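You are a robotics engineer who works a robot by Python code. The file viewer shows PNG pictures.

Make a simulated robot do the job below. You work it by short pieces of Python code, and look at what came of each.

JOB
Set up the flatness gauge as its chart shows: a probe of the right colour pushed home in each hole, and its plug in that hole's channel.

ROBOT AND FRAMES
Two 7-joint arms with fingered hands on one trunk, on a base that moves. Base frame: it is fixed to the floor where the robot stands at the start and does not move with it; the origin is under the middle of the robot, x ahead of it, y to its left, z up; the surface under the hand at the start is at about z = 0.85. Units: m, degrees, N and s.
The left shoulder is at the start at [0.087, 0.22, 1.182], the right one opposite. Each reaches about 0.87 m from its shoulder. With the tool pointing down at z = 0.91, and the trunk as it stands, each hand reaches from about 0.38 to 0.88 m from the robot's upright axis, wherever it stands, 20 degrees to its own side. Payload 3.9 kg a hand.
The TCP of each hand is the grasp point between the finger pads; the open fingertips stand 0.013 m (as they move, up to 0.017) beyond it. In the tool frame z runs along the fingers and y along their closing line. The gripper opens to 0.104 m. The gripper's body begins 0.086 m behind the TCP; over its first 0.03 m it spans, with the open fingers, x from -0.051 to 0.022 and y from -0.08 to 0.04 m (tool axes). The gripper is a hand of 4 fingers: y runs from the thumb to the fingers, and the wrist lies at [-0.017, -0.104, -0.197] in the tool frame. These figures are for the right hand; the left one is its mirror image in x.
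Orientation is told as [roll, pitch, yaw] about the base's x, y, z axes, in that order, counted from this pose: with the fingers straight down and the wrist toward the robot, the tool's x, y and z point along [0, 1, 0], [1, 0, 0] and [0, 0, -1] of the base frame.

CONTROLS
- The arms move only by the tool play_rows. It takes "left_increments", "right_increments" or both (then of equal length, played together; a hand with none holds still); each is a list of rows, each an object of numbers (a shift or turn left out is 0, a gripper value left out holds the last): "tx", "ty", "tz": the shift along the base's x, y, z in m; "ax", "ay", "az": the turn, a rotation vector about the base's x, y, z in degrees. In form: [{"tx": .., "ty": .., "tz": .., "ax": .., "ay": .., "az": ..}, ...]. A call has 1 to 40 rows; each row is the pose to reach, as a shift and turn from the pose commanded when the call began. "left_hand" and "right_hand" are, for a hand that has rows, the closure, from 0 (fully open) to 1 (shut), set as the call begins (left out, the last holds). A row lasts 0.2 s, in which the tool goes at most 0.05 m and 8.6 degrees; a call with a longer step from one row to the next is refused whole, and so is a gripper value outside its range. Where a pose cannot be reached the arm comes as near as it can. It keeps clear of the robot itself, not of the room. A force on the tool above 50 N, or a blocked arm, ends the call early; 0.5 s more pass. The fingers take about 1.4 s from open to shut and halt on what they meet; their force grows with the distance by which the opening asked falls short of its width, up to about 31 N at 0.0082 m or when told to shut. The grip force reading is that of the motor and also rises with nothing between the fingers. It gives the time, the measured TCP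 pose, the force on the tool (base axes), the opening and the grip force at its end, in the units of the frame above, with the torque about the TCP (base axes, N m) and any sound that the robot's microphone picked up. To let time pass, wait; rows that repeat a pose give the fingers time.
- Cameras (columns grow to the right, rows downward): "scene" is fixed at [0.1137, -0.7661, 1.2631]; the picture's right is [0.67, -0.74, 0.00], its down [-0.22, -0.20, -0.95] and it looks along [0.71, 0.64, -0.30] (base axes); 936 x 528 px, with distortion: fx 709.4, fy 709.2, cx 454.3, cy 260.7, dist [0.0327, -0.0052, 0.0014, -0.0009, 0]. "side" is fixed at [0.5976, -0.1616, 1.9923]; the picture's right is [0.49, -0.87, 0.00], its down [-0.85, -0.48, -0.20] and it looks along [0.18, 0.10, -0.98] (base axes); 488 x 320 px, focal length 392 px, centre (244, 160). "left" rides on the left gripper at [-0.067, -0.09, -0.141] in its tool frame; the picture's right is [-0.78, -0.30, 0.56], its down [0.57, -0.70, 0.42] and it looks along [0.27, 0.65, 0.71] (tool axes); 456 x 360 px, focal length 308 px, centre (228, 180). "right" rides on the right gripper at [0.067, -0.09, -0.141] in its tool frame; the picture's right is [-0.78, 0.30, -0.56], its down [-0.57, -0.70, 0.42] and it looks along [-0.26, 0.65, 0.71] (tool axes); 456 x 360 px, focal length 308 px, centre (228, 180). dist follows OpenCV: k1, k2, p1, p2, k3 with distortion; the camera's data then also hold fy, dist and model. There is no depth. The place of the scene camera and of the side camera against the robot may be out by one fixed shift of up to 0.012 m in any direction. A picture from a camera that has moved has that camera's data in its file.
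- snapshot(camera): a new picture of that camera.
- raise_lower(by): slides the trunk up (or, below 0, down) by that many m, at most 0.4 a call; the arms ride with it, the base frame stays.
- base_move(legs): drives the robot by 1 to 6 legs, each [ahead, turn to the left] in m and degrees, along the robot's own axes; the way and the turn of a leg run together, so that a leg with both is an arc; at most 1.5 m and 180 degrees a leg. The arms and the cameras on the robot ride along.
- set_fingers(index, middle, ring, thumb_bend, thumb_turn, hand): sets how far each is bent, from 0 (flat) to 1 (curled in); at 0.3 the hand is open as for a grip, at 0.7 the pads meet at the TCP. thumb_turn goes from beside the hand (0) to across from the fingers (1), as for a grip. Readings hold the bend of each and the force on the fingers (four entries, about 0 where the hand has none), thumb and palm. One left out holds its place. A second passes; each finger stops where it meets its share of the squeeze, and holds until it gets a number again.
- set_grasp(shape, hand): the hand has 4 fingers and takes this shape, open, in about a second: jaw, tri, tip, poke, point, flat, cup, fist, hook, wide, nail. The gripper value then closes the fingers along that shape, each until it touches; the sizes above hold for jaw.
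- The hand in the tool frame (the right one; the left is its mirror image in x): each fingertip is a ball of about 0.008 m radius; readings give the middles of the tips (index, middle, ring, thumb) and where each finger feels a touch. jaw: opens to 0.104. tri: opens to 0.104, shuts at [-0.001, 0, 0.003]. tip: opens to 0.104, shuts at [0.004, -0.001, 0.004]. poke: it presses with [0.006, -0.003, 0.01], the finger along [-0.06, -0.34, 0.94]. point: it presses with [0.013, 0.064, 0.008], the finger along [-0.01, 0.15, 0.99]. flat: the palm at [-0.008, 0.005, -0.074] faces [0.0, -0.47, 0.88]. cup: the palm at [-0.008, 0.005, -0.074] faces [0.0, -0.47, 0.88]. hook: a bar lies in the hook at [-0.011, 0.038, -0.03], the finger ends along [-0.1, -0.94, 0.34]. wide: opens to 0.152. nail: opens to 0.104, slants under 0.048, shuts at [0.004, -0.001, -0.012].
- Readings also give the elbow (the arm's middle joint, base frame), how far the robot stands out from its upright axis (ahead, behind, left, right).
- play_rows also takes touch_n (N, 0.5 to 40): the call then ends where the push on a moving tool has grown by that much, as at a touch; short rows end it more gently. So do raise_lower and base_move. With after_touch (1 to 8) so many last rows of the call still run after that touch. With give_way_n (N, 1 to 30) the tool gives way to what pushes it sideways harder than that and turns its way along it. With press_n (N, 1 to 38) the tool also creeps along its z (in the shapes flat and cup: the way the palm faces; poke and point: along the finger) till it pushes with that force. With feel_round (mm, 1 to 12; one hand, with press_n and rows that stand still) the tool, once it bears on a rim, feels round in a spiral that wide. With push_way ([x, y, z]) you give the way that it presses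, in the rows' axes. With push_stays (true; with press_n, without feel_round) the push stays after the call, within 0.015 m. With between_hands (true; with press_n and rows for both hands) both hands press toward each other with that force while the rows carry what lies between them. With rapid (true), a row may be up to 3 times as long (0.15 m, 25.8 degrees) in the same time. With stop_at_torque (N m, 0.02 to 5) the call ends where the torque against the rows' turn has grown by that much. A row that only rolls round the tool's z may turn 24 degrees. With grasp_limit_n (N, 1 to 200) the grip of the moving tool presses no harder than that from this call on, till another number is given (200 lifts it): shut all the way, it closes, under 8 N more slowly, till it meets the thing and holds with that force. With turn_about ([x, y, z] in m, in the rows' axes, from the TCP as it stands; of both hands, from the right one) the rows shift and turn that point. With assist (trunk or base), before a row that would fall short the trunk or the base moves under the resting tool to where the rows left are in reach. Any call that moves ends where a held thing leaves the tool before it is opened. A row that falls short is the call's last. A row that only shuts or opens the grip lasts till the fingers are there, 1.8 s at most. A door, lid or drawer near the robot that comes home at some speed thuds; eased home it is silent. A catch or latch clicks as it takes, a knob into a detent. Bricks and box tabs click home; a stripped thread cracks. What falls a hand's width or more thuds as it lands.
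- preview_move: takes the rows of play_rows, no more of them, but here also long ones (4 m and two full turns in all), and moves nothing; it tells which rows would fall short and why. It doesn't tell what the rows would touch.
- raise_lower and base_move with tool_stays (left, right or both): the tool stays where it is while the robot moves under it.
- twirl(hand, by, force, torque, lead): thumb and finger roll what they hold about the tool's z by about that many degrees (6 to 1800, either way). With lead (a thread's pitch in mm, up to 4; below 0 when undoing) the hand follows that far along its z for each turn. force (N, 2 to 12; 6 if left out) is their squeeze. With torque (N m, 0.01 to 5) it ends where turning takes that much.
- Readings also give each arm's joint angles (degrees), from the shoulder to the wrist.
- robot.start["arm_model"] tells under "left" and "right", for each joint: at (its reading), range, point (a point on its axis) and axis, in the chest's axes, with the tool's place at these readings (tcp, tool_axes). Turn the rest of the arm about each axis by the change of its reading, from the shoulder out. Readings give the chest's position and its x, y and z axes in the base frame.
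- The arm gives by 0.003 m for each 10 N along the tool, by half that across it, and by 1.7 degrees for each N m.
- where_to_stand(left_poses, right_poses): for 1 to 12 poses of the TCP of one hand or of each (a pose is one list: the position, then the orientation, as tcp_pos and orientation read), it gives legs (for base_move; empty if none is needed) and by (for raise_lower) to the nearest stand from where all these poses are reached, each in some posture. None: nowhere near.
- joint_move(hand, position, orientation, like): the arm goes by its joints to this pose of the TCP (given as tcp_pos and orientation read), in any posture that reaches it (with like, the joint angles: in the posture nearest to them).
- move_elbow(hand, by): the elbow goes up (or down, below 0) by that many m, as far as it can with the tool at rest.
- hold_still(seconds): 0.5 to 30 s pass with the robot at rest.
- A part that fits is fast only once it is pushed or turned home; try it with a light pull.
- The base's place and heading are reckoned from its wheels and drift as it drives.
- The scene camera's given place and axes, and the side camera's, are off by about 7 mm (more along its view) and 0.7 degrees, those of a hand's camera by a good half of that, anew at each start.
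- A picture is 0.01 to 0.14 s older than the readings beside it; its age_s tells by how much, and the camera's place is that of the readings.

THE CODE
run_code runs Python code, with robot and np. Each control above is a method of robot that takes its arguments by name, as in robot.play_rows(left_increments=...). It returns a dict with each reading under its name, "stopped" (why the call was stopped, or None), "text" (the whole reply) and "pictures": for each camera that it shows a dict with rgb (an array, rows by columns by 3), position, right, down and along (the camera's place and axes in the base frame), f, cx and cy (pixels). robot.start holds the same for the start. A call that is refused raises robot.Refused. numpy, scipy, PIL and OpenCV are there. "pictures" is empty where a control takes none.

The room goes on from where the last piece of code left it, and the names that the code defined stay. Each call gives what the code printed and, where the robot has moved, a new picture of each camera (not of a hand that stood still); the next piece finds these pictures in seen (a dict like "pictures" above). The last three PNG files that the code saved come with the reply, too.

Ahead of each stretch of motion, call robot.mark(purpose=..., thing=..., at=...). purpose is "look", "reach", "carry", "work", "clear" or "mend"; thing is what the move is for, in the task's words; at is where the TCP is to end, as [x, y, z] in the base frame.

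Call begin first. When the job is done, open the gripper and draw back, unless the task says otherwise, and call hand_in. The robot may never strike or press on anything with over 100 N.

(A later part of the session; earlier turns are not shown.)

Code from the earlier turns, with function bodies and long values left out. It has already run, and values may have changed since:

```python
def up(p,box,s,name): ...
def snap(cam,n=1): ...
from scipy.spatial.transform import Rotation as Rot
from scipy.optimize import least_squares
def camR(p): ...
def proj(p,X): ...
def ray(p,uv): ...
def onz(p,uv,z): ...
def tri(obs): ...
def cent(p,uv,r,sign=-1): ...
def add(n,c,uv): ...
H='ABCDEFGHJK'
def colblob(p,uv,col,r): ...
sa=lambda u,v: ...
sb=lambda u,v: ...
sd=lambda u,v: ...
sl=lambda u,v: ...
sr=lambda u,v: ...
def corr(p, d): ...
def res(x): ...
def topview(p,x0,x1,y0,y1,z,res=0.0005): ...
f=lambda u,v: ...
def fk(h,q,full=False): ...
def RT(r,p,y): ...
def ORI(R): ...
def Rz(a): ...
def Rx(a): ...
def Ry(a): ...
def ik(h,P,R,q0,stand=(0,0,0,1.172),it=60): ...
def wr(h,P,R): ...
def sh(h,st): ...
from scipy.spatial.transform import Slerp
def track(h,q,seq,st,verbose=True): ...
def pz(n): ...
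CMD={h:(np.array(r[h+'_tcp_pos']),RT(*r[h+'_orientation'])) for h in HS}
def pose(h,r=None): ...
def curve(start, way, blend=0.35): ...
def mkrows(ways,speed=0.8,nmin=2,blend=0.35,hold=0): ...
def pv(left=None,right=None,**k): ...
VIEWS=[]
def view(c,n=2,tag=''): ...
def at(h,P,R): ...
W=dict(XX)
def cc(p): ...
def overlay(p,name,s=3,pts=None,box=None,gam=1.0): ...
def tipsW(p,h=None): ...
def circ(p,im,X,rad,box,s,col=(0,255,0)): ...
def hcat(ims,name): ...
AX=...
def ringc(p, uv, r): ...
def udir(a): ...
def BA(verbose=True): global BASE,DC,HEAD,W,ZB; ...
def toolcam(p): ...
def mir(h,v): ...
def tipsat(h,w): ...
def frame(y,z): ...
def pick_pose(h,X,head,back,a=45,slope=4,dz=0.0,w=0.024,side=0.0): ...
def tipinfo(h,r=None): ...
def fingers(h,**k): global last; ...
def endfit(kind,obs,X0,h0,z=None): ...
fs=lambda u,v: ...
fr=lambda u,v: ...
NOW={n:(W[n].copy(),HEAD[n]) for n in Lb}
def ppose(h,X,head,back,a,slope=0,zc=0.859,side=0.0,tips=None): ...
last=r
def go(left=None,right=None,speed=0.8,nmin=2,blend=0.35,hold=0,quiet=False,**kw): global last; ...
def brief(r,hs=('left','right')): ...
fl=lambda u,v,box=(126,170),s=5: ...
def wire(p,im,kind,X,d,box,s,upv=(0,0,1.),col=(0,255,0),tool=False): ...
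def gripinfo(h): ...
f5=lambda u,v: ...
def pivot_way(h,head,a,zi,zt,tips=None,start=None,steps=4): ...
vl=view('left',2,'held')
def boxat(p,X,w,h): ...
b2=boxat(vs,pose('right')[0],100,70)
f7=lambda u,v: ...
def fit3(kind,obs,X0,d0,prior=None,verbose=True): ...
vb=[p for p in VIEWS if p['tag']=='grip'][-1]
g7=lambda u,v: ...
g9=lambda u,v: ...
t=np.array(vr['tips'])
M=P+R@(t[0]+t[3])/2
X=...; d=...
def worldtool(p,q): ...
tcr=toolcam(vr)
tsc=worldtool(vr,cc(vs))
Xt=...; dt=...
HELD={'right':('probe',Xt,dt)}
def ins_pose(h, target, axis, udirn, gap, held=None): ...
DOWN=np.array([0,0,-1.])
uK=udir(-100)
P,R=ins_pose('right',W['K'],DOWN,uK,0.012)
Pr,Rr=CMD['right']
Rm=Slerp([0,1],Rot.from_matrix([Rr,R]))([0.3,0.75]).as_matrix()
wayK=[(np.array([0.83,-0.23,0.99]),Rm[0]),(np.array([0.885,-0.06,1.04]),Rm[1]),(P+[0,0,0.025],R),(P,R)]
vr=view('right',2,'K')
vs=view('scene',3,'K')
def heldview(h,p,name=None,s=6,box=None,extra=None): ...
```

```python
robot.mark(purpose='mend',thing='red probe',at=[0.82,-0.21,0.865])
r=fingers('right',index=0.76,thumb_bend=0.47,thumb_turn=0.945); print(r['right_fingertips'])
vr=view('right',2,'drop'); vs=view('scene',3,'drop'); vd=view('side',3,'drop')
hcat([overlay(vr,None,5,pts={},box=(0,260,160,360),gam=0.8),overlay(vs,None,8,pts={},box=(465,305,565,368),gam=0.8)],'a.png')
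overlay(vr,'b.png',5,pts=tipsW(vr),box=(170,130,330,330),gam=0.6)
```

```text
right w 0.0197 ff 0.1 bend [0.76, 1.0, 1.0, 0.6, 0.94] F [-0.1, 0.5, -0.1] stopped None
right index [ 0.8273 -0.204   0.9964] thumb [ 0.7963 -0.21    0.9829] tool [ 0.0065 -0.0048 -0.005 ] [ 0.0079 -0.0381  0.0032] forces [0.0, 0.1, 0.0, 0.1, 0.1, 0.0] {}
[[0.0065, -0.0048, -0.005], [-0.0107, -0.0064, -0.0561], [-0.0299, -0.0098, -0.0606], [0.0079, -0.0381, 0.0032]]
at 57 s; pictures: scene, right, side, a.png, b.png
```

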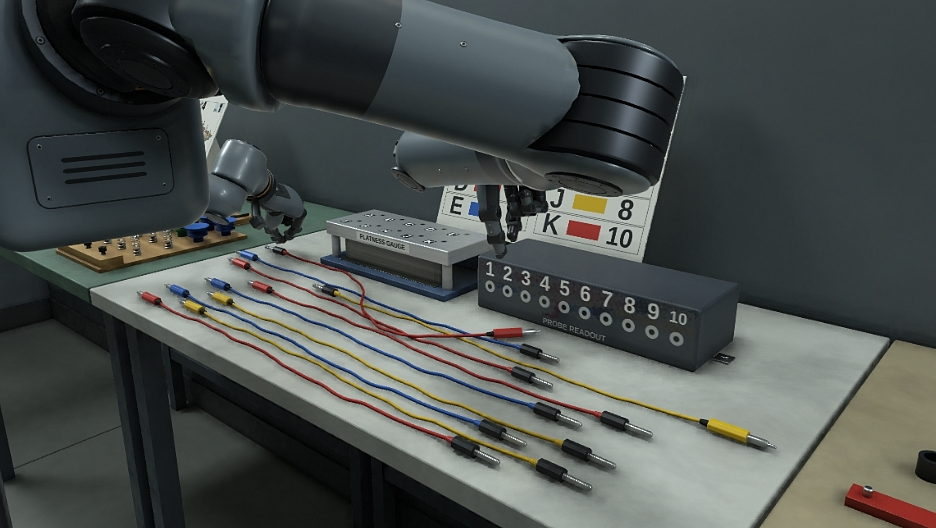

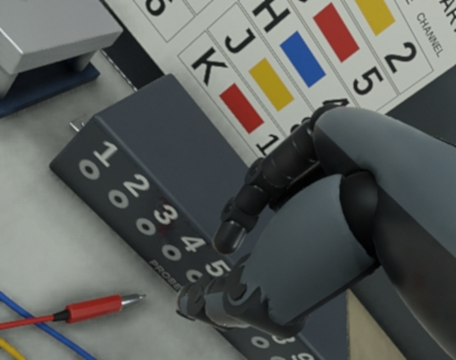

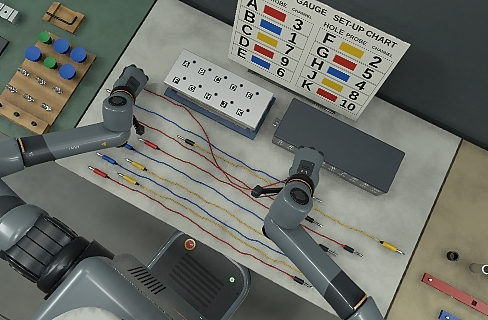

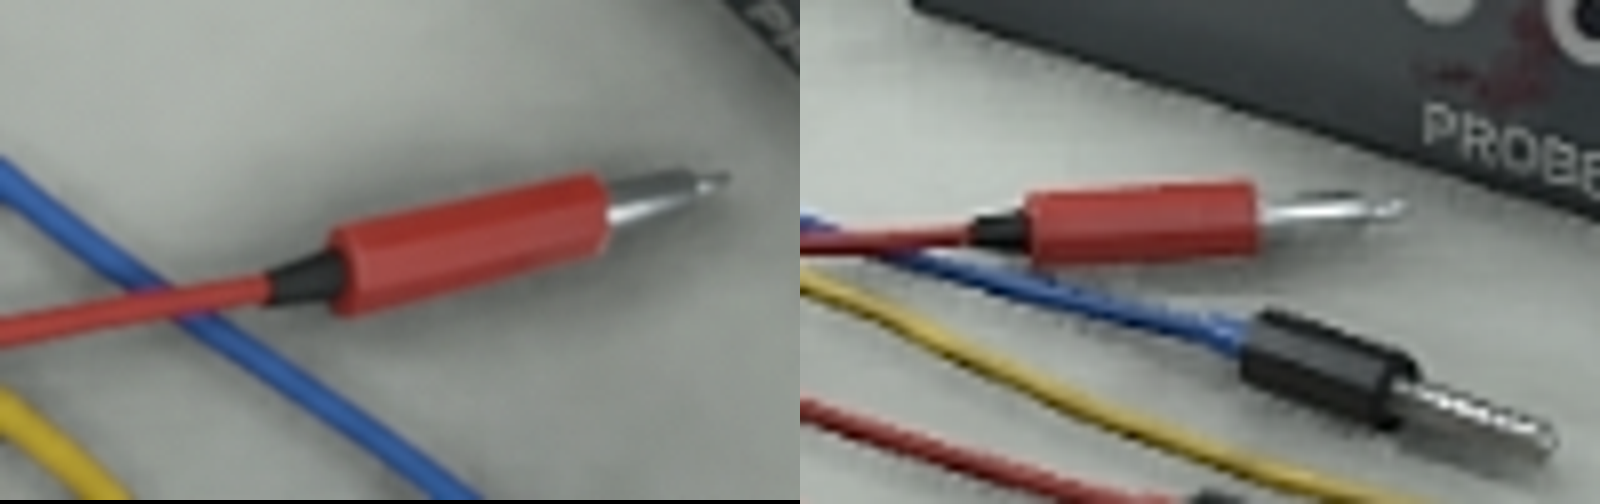

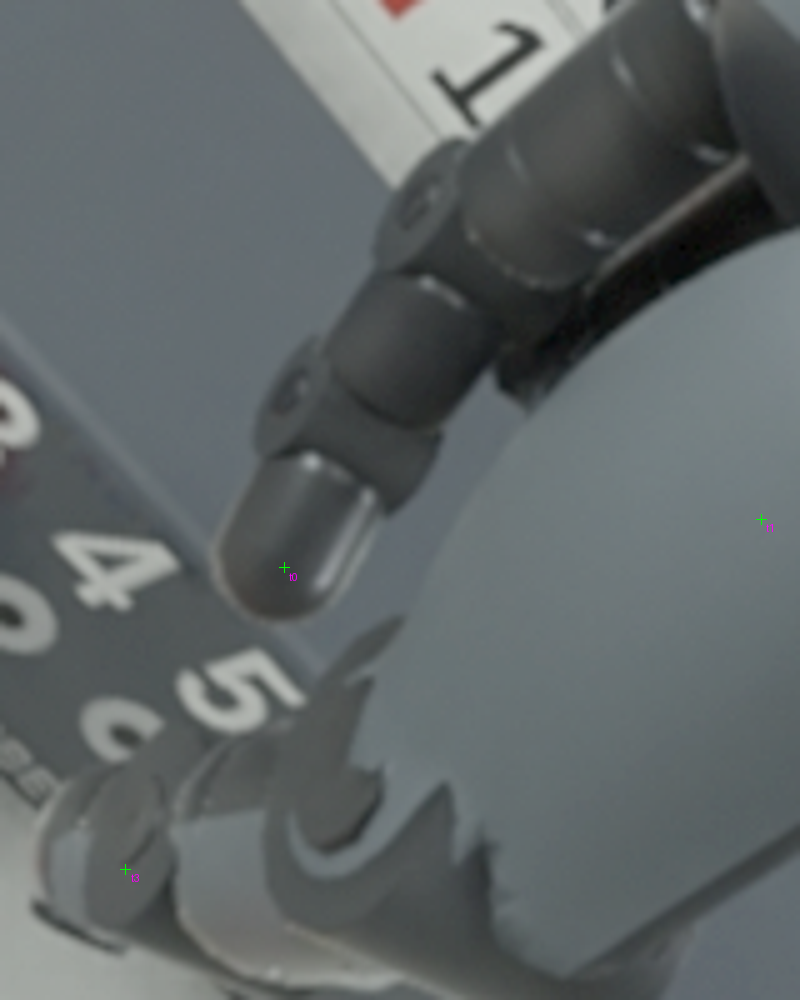

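```python
a5=lambda u,v:(u/5,260+v/5); a8=lambda u,v:(465+(u-800)/8,305+v/8)
for k,u1,u2 in [('boot',(268,290),(972,233)),('rear',(342,272),(1030,228)),('front',(603,208),(1258,215)),('tip',(730,178),(1408,207))]:
    X,e=tri([(cc(vr),a5(*u1)),(cc(vs),a8(*u2))]); print(k,X,e,'mm/px',1000*((X-vr['position'])@vr['along'])/308.3,1000*((X-vs['position'])@vs['along'])/709)
NOW['1R']=endfit('probe',[(vr,'rear',a5(342,272)),(vr,'boot',a5(268,290)),(vr,'front',a5(603,208)),(vr,'tip',a5(730,178)),(vs,'rear',a8(1030,228)),(vs,'tip',a8(1408,207))],[0.82,-0.21],-50)
tc=toolcam(vr)
for nm,uv,x in [('PIP',(420,205),0.0185),('DIP',(290,390),0.0155)]:
    d=ray(tc,(170+uv[0]/5,130+uv[1]/5)); print(nm,tc['position']+d*(x-tc['position'][0])/d[0])
TB={'right':(np.array([0.0065,-0.0035,-0.0045]),np.array([0.0075,-0.0295,0.003]))}
P,R=ppose('right',*NOW['1R'],0.007,55,zc=0.859,tips=TB['right']); print(P,ORI(R))
for nm,v in dict(idx=[0.0065,-0.0048,-0.005],th=[0.0079,-0.038,0.0032],DIP=[0.008,0.012,-0.015],PIP=[0.0105,0.029,-0.033],MCP=[0.012,0.026,-0.077],cam=[0.067,-0.09,-0.141],ringPIP=[-0.035,0.018,-0.031],thIP=[0.007,-0.043,-0.018],wrist=[-0.017,-0.104,-0.197]).items(): print(nm,P+R@np.array(v))
pv(right=[(P+[0,0,0.06],R),(P+[0,0,0.012],R),(P,R)])
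```

```text
boot [ 0.7981 -0.1867  0.857 ] [array([-0.4,  0.1]), array([ 0.2, -0.1])] mm/px 0.700148596506003 1.3778918493867407
rear [ 0.8058 -0.1932  0.8573] [array([-0.2,  0. ]), array([ 0.1, -0. ])] mm/px 0.7248938743357024 1.379646122979598
front [ 0.8372 -0.2193  0.8576] [array([-0.9,  0.3]), array([ 0.4, -0.3])] mm/px 0.8269903452016725 1.3872061304868308
tip [ 0.8573 -0.2362  0.8571] [array([-0.1,  0. ]), array([ 0., -0.])] mm/px 0.8934508159604829 1.3922391933319809
probe [  0.8216  -0.2062 -39.7329] [ 0.1 -0.1  0.2 -0.1 -2.   0.5  0.9 -0.5  0.4  0.3  0.9  0.2]
PIP [ 0.0185  0.0248 -0.0319]
DIP [ 0.0155  0.0116 -0.01  ]
[ 0.8321 -0.1953  0.8611] [-55.8481  10.9662  38.234 ]
idx [ 0.8232 -0.1924  0.8595]
th [ 0.8004 -0.2179  0.8602]
DIP [ 0.8311 -0.1745  0.8606]
PIP [ 0.8353 -0.1504  0.8653]
MCP [ 0.8135 -0.1202  0.8889]
cam [ 0.6707 -0.1259  0.9015]
ringPIP [ 0.8492 -0.1741  0.9032]
thIP [ 0.7879 -0.2061  0.8735]
wrist [ 0.6755 -0.1232  1.0033]
rows 11
every row is in reach
right fingertips at the last pose, as now bent (base frame): [[0.824, -0.193, 0.86], [0.809, -0.163, 0.902], [0.813, -0.168, 0.921], [0.8, -0.218, 0.86]]
at 57 s; pictures: scene, side
```

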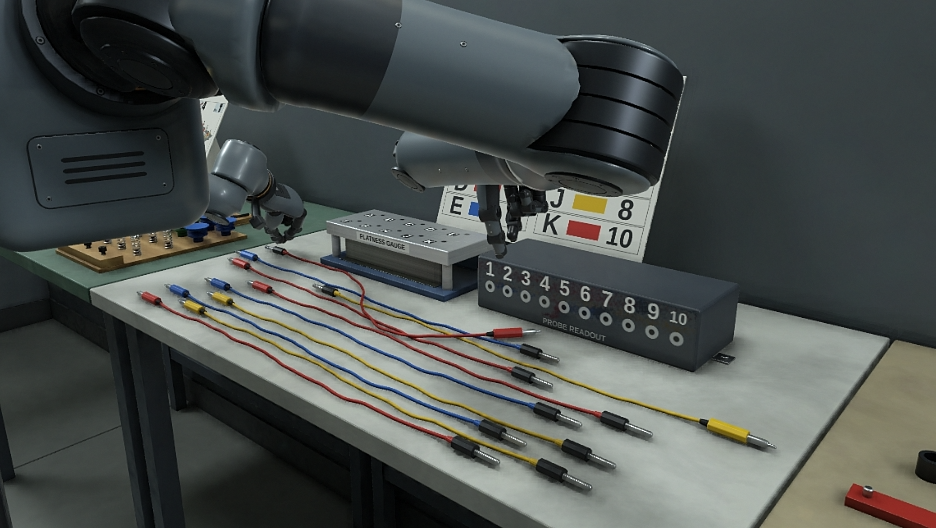

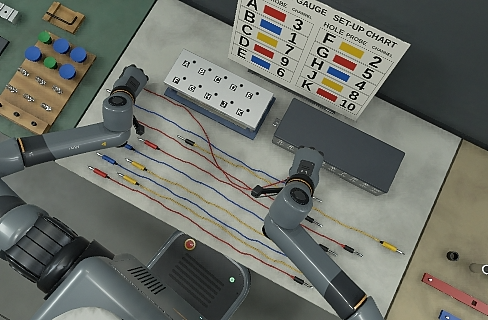

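```python
AX['probe']['tip']=0.047
TB={'right':(np.array([0.0068,-0.0025,-0.0035]),np.array([0.0072,-0.0290,0.003]))}
P,R=ppose('right',*NOW['1R'],-0.001,53,zc=0.859,tips=TB['right'],side=0.0035)
robot.mark(purpose='reach',thing='red probe',at=list(P))
r=go(right=[(P+[0,0,0.06],R),(P+[0,0,0.010],R)],speed=0.8); tipinfo('right'); print(r['right_bend'])
r=go(right=[(P-[0,0,0.002],R)],touch_n=2.0,nmin=4,grasp_limit_n=16); tipinfo('right')
def touches(h):
    P,R=pose(h); print(h,'touch world',[None if c is None else np.round(P+R@np.array(c),4).tolist() for c in last.get(h+'_touch',[])])
touches('right')
vr=view('right',2,'B'); vs=view('scene',3,'B')
hcat([overlay(vr,None,5,pts=tipsW(vr),box=(130,170,290,340),gam=0.7),overlay(vs,None,8,pts=tipsW(vr),box=(455,275,555,365),gam=0.7)],'a.png')
```

```text
t 60.0 stopped: None
right tcp [0.8408, -0.1982, 0.8712] [-53.5, 9.0, 39.5] F [-0.2, 0.8, 0.2] T [0.02, -0.01, -0.01] w 0.02 ff 0.0 q [64, 35, -105, 101, 1, -74, 45]
right index [ 0.8319 -0.1954  0.8697] thumb [ 0.8082 -0.2217  0.8693] tool [ 0.0065 -0.0048 -0.005 ] [ 0.0081 -0.0393  0.0028] forces [0.0, 0.0, 0.0, 0.0, 0.0, 0.0] {}
[0.76, 1.0, 1.0, 0.55, 0.94]
t 61.3 stopped: None
right tcp [0.8401, -0.1982, 0.86] [-53.4, 9.1, 39.6] F [-0.2, 0.4, 0.5] T [0.0, 0.02, 0.01] w 0.0204 ff 0.0 q [64, 34, -105, 99, 0, -74, 46]
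right index [ 0.8311 -0.1954  0.8586] thumb [ 0.8076 -0.2218  0.8581] tool [ 0.0065 -0.0048 -0.005 ] [ 0.0081 -0.0393  0.0028] forces [0.1, 0.1, 0.0, 0.0, 0.3, 0.1] {}
right touch world []
at 61 s; pictures: scene, right, side, a.png
```

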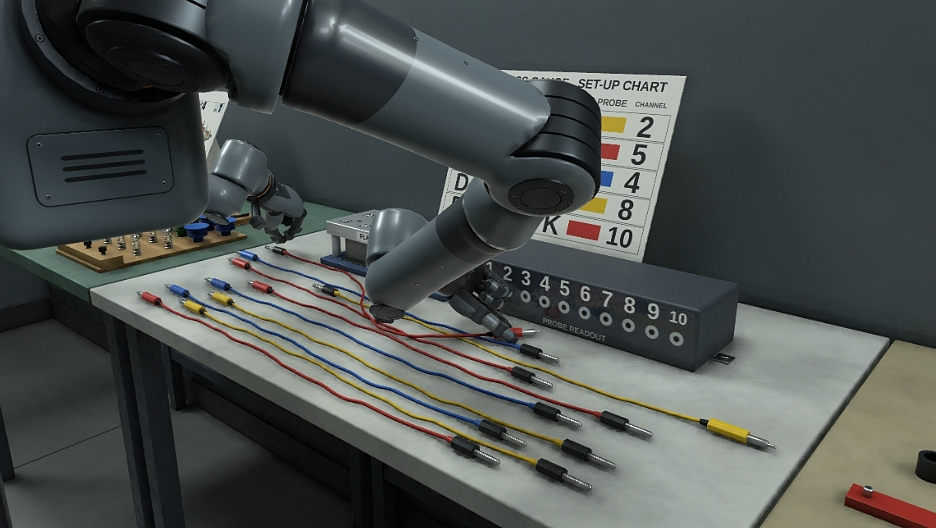

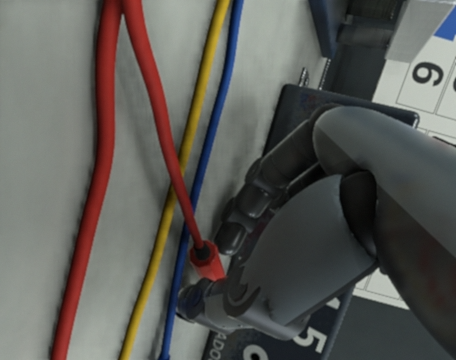

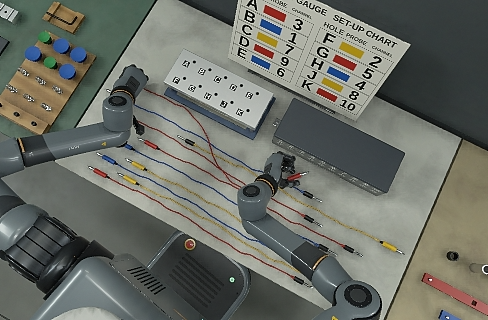

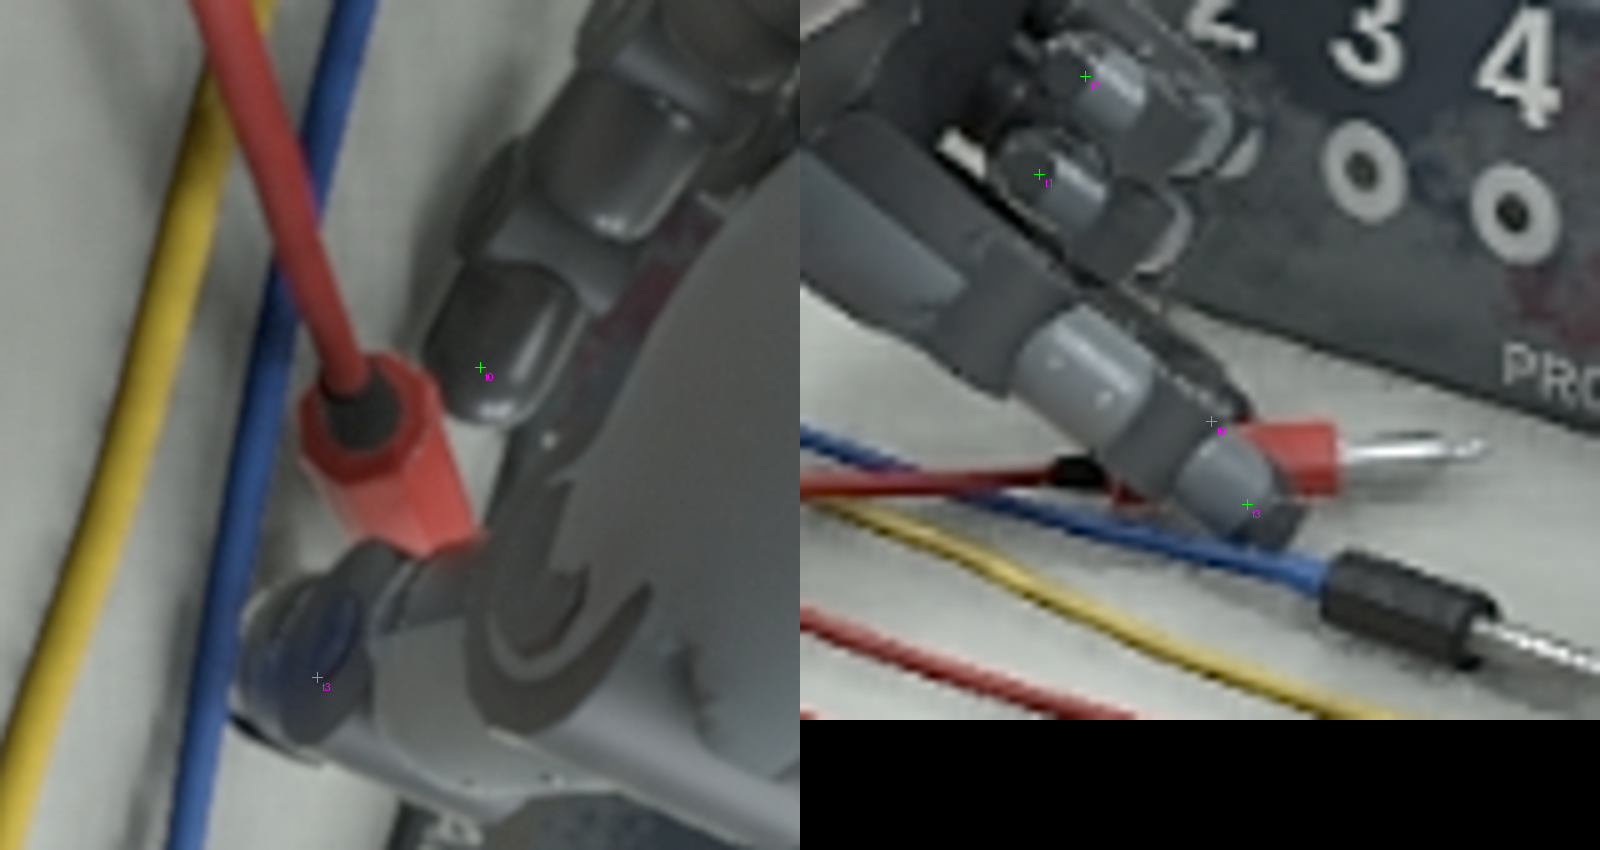

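```python
r=fingers('right',thumb_bend=0.585); gripinfo('right'); touches('right')
vr=view('right',2,'B2'); vs=view('scene',3,'B2')
hcat([overlay(vr,None,5,pts=tipsW(vr),box=(160,190,290,340),gam=0.7),overlay(vs,None,8,pts=tipsW(vr),box=(465,295,555,355),gam=0.7)],'a.png')
```

```text
right w 0.0112 ff 3.8 bend [0.75, 1.0, 1.0, 0.6, 0.96] F [0.3, 0.3, 1.7] stopped None
right index [ 0.833  -0.1926  0.8587] thumb [ 0.8174 -0.2146  0.8578] tool [ 0.0077 -0.0027 -0.0043] [ 0.0077 -0.0282  0.0044] forces [2.8, 0.0, 0.1, 0.0, 5.0, 0.0] {'right_touch': [[0.0062, -0.0075, -0.0025], None, None, [0.009, -0.026, 0.0062]]}
right pinch centre [ 0.0077 -0.0155  0.0001] line [ 0.      0.9464 -0.3229] contacts [([-1.5, -4.8, 1.8], 16), ([1.3, 2.2, 1.8], 61)]
right touch world [[0.8308, -0.1974, 0.8597], None, None, [0.8192, -0.2139, 0.8554]]
at 63 s; pictures: scene, right, side, a.png
```

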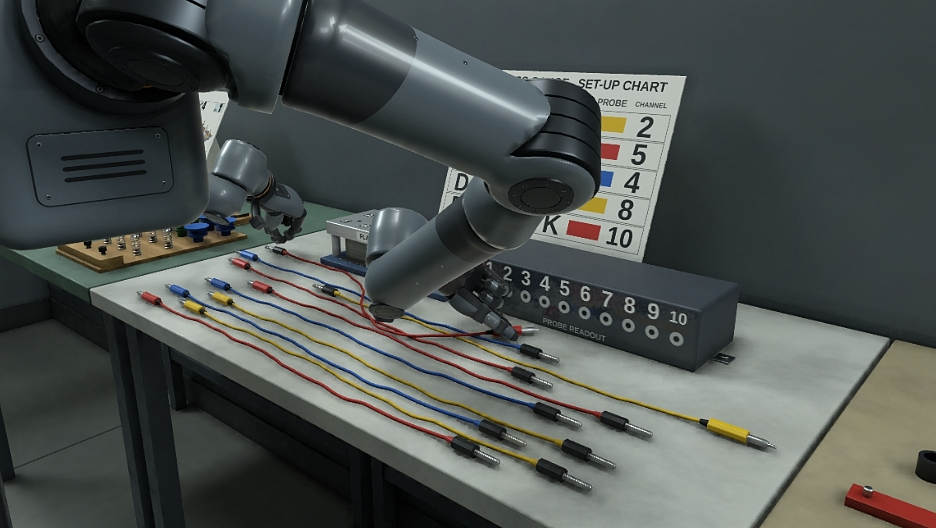

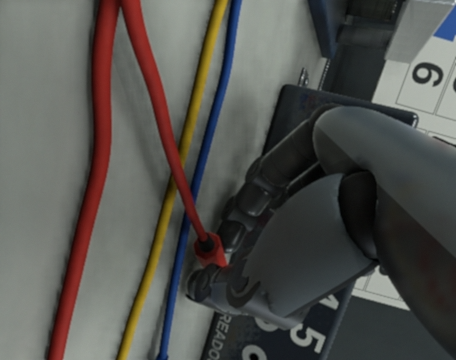

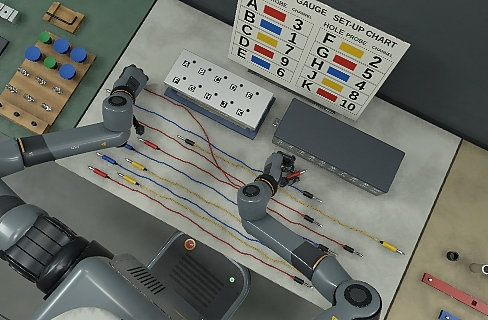

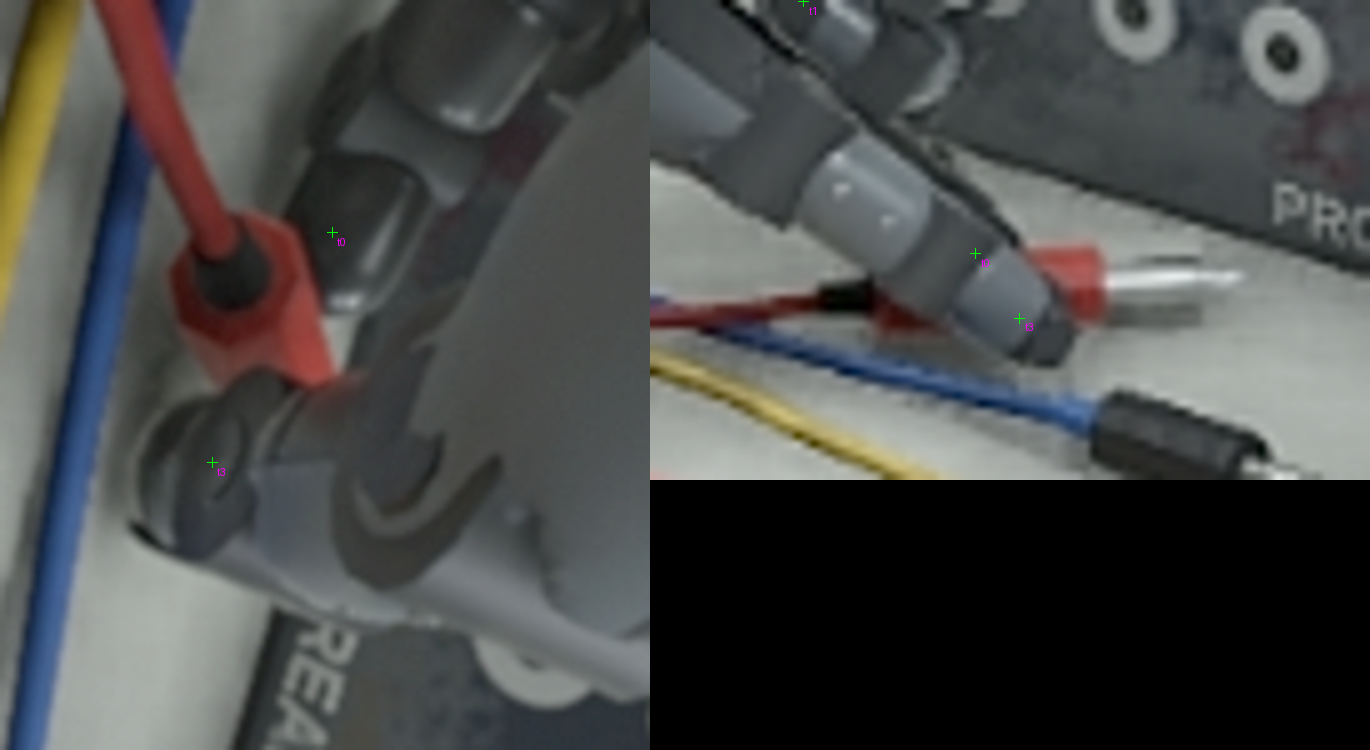

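```python
P,R=CMD['right']
robot.mark(purpose='carry',thing='red probe to hole K',at=[0.914,0.0,0.96])
r=go(right=[(P+[0,0,0.005],R)],nmin=2,grasp_limit_n=22,quiet=True); gripinfo('right'); print(r['right_finger forces'])
r=fingers('right',thumb_bend=0.625); gripinfo('right')
v1=view('right',2,'B3'); s1=view('scene',2,'B3')
last=r=robot.hold_still(seconds=2); brief(r,('right',)); gripinfo('right')
v2=view('right',2,'B4'); s2=view('scene',2,'B4')
hcat([overlay(p,None,5,pts=tipsW(v1),box=(170,200,260,320),gam=0.7) for p in (v1,v2)]+[overlay(p,None,7,pts={},box=(500,290,555,375),gam=0.7) for p in (s1,s2)],'a.png')
```

```text
right pinch centre [ 0.008  -0.0134  0.0006] line [-0.0945  0.9159 -0.3902] contacts [([1.3, -3.0, 3.2], 26), ([0.1, 6.0, -3.3], 8)]
[6.0, 0.0, 0.0, 0.0, 6.3, 0.1]
right w 0.0081 ff 7.2 bend [0.75, 1.0, 1.0, 0.67, 0.97] F [-3.0, -2.3, 6.0] stopped None
right index [ 0.8348 -0.1919  0.865 ] thumb [ 0.8215 -0.2119  0.8647] tool [ 0.0069 -0.0008 -0.0036] [ 0.0059 -0.0235  0.0043] forces [5.1, 0.0, 0.0, 0.0, 9.7, 0.1] {'right_touch': [[0.0113, -0.0042, 0.0038], None, None, [0.0094, -0.0163, 0.0049]]}
right pinch centre [ 0.0064 -0.0121  0.0004] line [ 0.0416  0.9436 -0.3284] contacts [([4.4, -3.4, 7.4], 54), ([3.5, 7.2, 0.6], 33)]
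t 67.1 stopped: None
right tcp [0.8411, -0.1973, 0.8679] [-53.7, 9.1, 39.4] F [-0.9, -2.7, 5.9] T [-0.1, 0.09, 0.03] w 0.0091 ff 8.6 q [64, 34, -105, 100, 1, -74, 45]
right pinch centre [ 0.0075 -0.0129 -0.0004] line [-0.0712  0.9166 -0.3934] contacts [([4.0, -2.3, 8.9], 54), ([2.7, 6.2, 1.0], 42)]
at 67 s; pictures: scene, right, side, a.png
```

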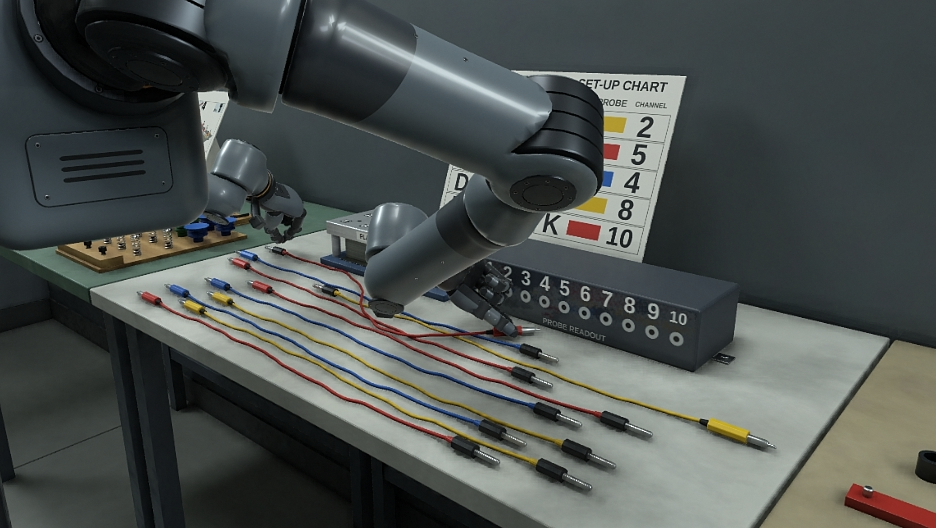

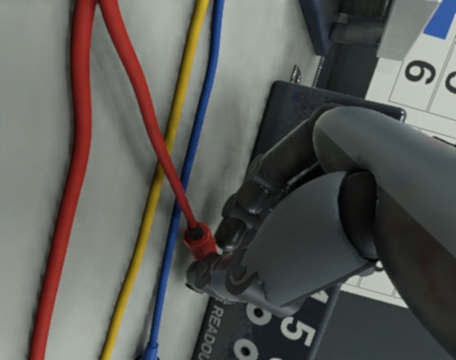

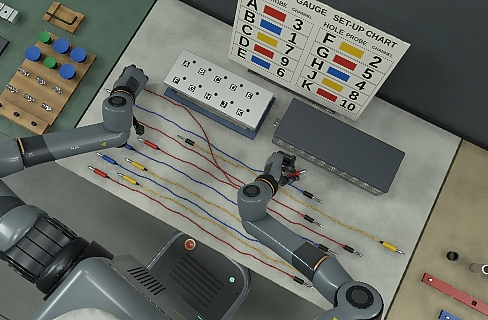

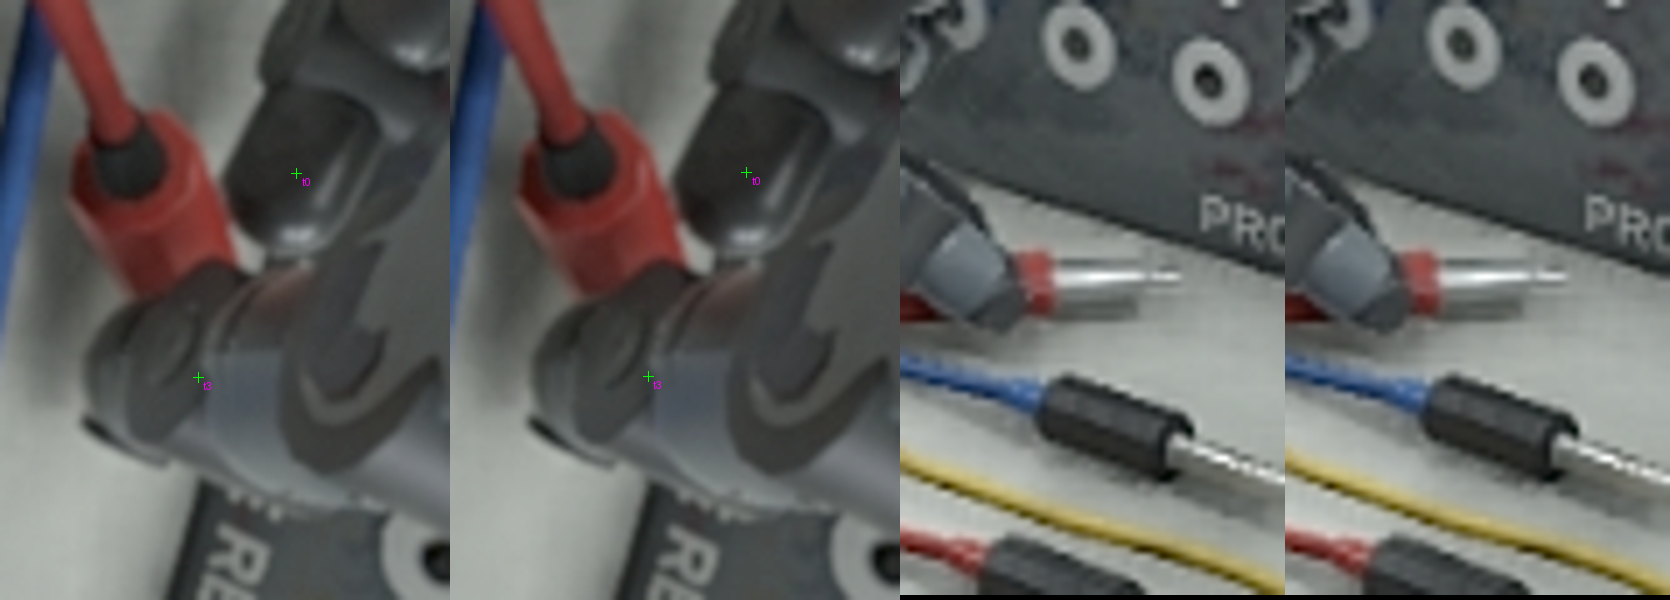

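```python
robot.mark(purpose='mend',thing='red probe',at=list(CMD['right'][0]-[0,0,0.005]))
r=fingers('right',index=0.73,thumb_bend=0.50); print(r['right_bend'])
vr=view('right',2,'C'); vs=view('scene',3,'C')
im=overlay(vr,None,5,pts=tipsW(vr),box=(160,190,290,340),gam=0.7); wire(vr,im,'probe',NOW['1R'][0],udir(NOW['1R'][1]),(160,190),5)
im2=overlay(vs,None,8,pts=tipsW(vr),box=(465,295,555,355),gam=0.7); wire(vs,im2,'probe',NOW['1R'][0],udir(NOW['1R'][1]),(465,295),8)
hcat([im,im2],'a.png')
```

```text
right w 0.0225 ff 0.0 bend [0.73, 1.0, 1.0, 0.56, 0.94] F [0.4, -0.2, 0.0] stopped None
right index [ 0.8382 -0.1923  0.8604] thumb [ 0.8105 -0.2178  0.8643] tool [0.0071 0.0015 0.    ] [ 0.0076 -0.0362  0.0028] forces [0.0, 0.0, 0.0, 0.0, 0.1, 0.1] {}
[0.73, 1.0, 1.0, 0.56, 0.94]
at 69 s; pictures: scene, right, side, a.png
```

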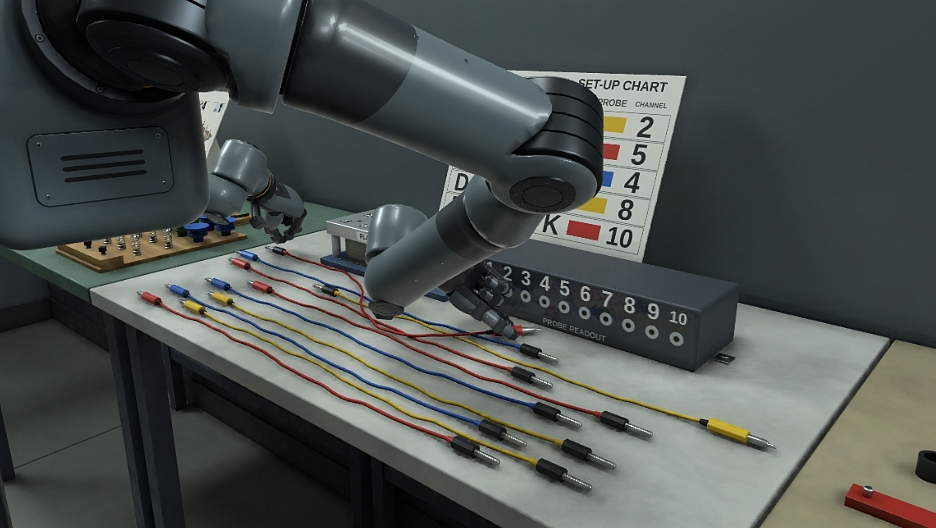

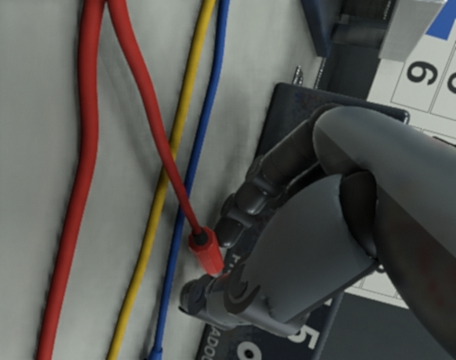

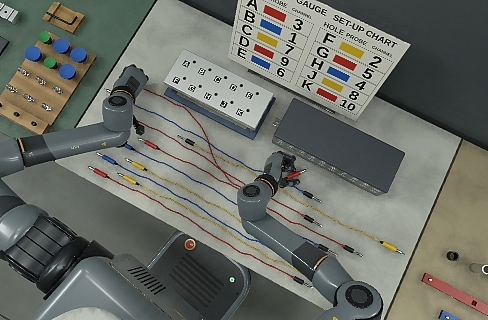

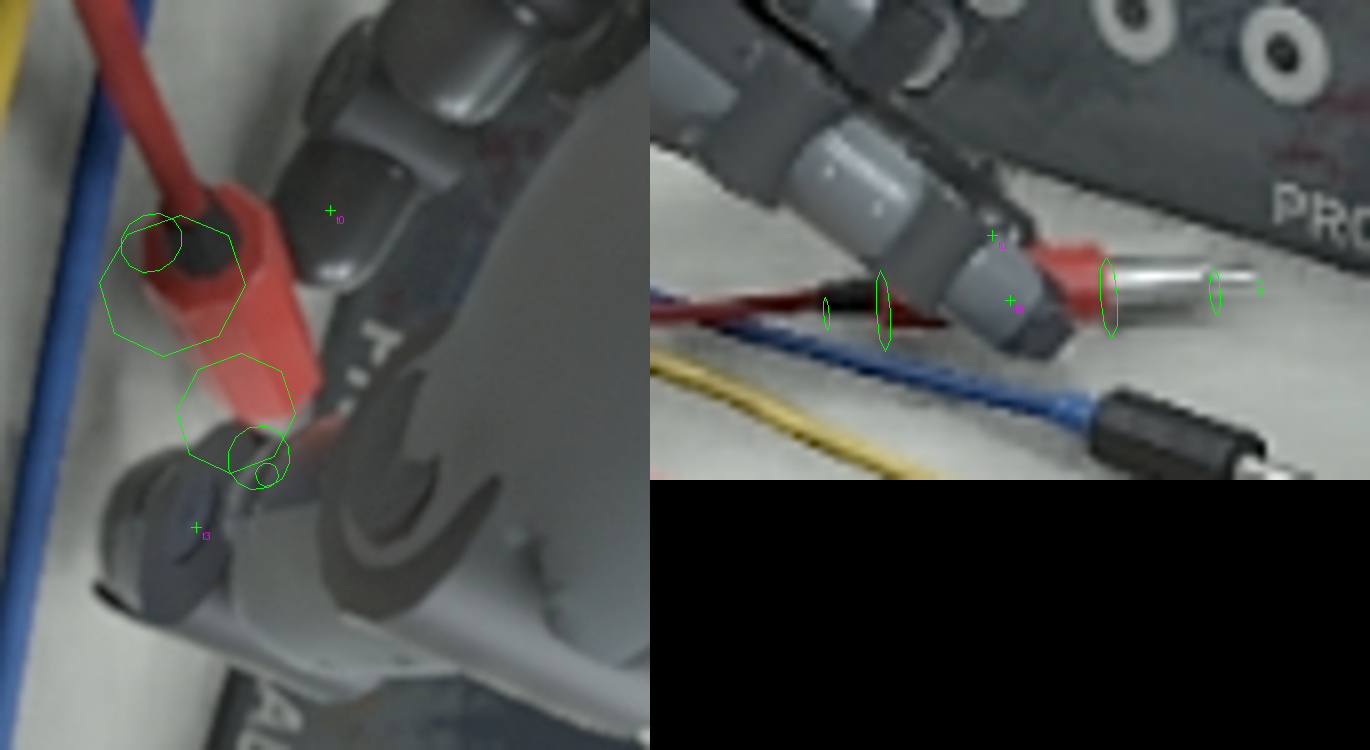

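```python
c5=lambda u,v:(160+u/5,190+v/5); c8=lambda u,v:(465+(u-650)/8,295+v/8)
NOW['1R']=endfit('probe',[(vr,'rear',c5(205,245)),(vs,'tip',c8(1255,277)),(vs,'front',c8(1103,280)),(vs,'boot',c8(820,298))],[0.82,-0.21],-40)
TB={'right':(np.array([0.0072,0.0025,0.0005]),np.array([0.0076,-0.0245,0.0037]))}
P,R=ppose('right',*NOW['1R'],0.001,57,zc=0.859,tips=TB['right'],side=0.0025); print(P,ORI(R),CMD['right'][0])
r=go(right=[(P+[0,0,0.004],R),(P-[0,0,0.002],R)],touch_n=2.0,nmin=4,grasp_limit_n=12,quiet=True); print(r['stopped']); tipinfo('right'); touches('right')
r=fingers('right',thumb_bend=0.635); gripinfo('right'); touches('right')
v0=view('right',2,'C1')
P,R=CMD['right']
r=go(right=[(P+[0,0,0.010],R)],nmin=2); gripinfo('right'); print(r['right_finger forces'])
v1=view('right',2,'C2')
last=r=robot.hold_still(seconds=3); brief(r,('right',)); gripinfo('right')
v2=view('right',2,'C3')
hcat([overlay(p,None,6,pts=tipsW(p),box=(180,200,260,310),gam=0.7) for p in (v0,v1,v2)],'a.png')
```

```text
probe [  0.8259  -0.2025 -38.5989] [-1.  -0.8  0.1 -0.4  0.5  0.5  0.9  0.6]
[ 0.8358 -0.1938  0.8655] [-57.1498   4.388   46.1867] [ 0.8395 -0.1976  0.865 ]
stopped in row 4 (right hand): the force on the tool changed by as much as was asked; the commanded pose now lies on the row's line, as far along as the tool got
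right index [ 0.8332 -0.1904  0.8589] thumb [ 0.8087 -0.2188  0.8596] tool [ 0.0058 -0.0002  0.    ] [ 0.0066 -0.0376  0.003 ] forces [1.4, 0.0, 0.0, 0.0, 0.0, 0.0] {'right_touch': [[0.0106, -0.0009, 0.0093], None, None, None]}
right touch world [[0.836, -0.1951, 0.8499], None, None, None]
right w 0.0099 ff 10.6 bend [0.72, 1.0, 1.0, 0.65, 0.96] F [-1.2, -1.4, 4.4] stopped None
right index [ 0.8349 -0.1892  0.8585] thumb [ 0.8189 -0.2086  0.8598] tool [0.0068 0.0031 0.0014] [ 0.0064 -0.0219  0.0035] forces [11.6, 0.0, 0.0, 0.1, 9.2, 0.1] {'right_touch': [[0.0089, -0.0001, 0.0047], None, None, [0.0081, -0.0155, 0.0042]]}
right pinch centre [ 0.0066 -0.0094  0.0024] line [ 0.0159  0.9964 -0.0837] contacts [([2.1, -3.2, 3.3], 47), ([1.7, 6.4, 0.7], 18)]
right touch world [[0.8336, -0.1929, 0.8552], None, None, [0.823, -0.2039, 0.8574]]
t 72.7 stopped: None
right tcp [0.837, -0.1934, 0.8738] [-57.2, 4.7, 45.8] F [-0.2, -0.2, 0.1] T [-0.02, -0.02, 0.02] w 0.01 ff 7.4 q [64, 37, -108, 103, -10, -71, 49]
right pinch centre [ 0.0074 -0.0054  0.0025] line [-0.0159  0.9967 -0.0794] contacts [([1.6, -4.5, 2.4], 28), ([2.1, 6.0, 0.3], 21)]
[7.4, 0.0, 0.0, 0.0, 7.6, 0.1]
t 75.7 stopped: None
right tcp [0.837, -0.1933, 0.8734] [-57.2, 4.7, 45.8] F [-0.8, 0.3, -0.8] T [-0.01, 0.01, -0.02] w 0.01 ff 7.5 q [64, 37, -108, 103, -10, -71, 49]
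right pinch centre [ 0.0074 -0.0054  0.0025] line [-0.0159  0.9967 -0.0794] contacts [([1.4, -5.0, 1.6], 19), ([0.6, 6.2, 0.8], 14)]
at 76 s; pictures: scene, right, side, a.png
```

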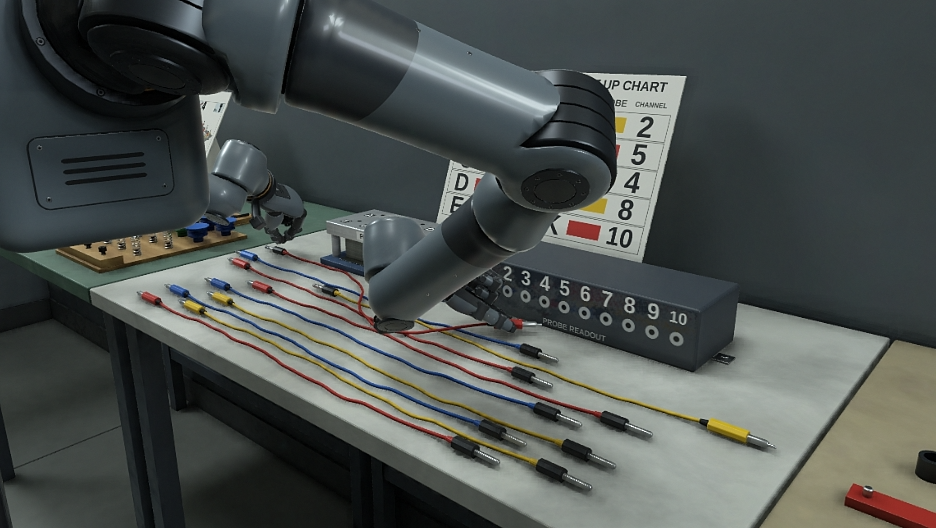

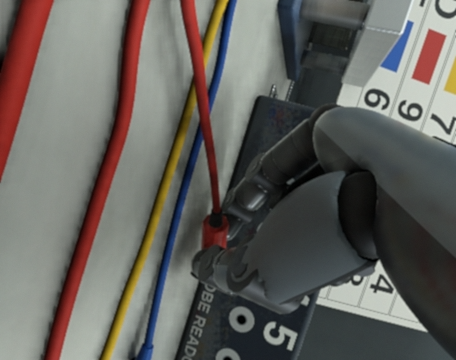

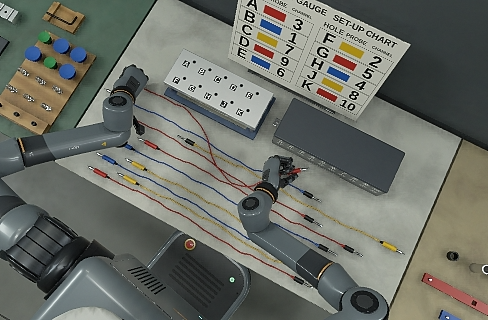

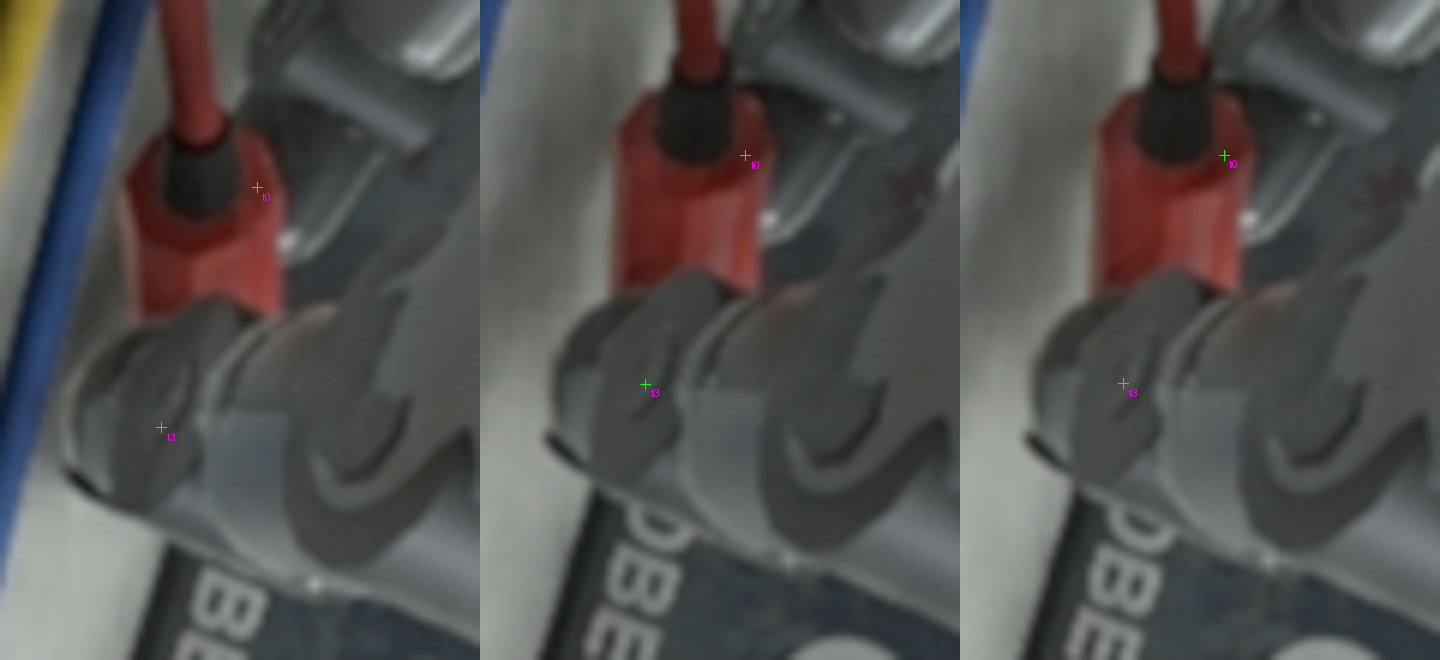

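```python
vs=view('scene',3,'C3'); vd=view('side',3,'C3')
b1=boxat(vs,pose('right')[0]+[0.008,-0.008,0],70,45); b2=boxat(vd,pose('right')[0]+[0.008,-0.008,0],40,32); print(b1,b2)
hcat([overlay(vs,None,11,pts=tipsW(v2),box=b1,gam=0.7),overlay(vd,None,16,pts=tipsW(v2),box=b2,gam=0.7)],'a.png')
```

```text
(481, 293, 551, 338) (277, 152, 317, 184)
at 76 s; pictures: a.png
```

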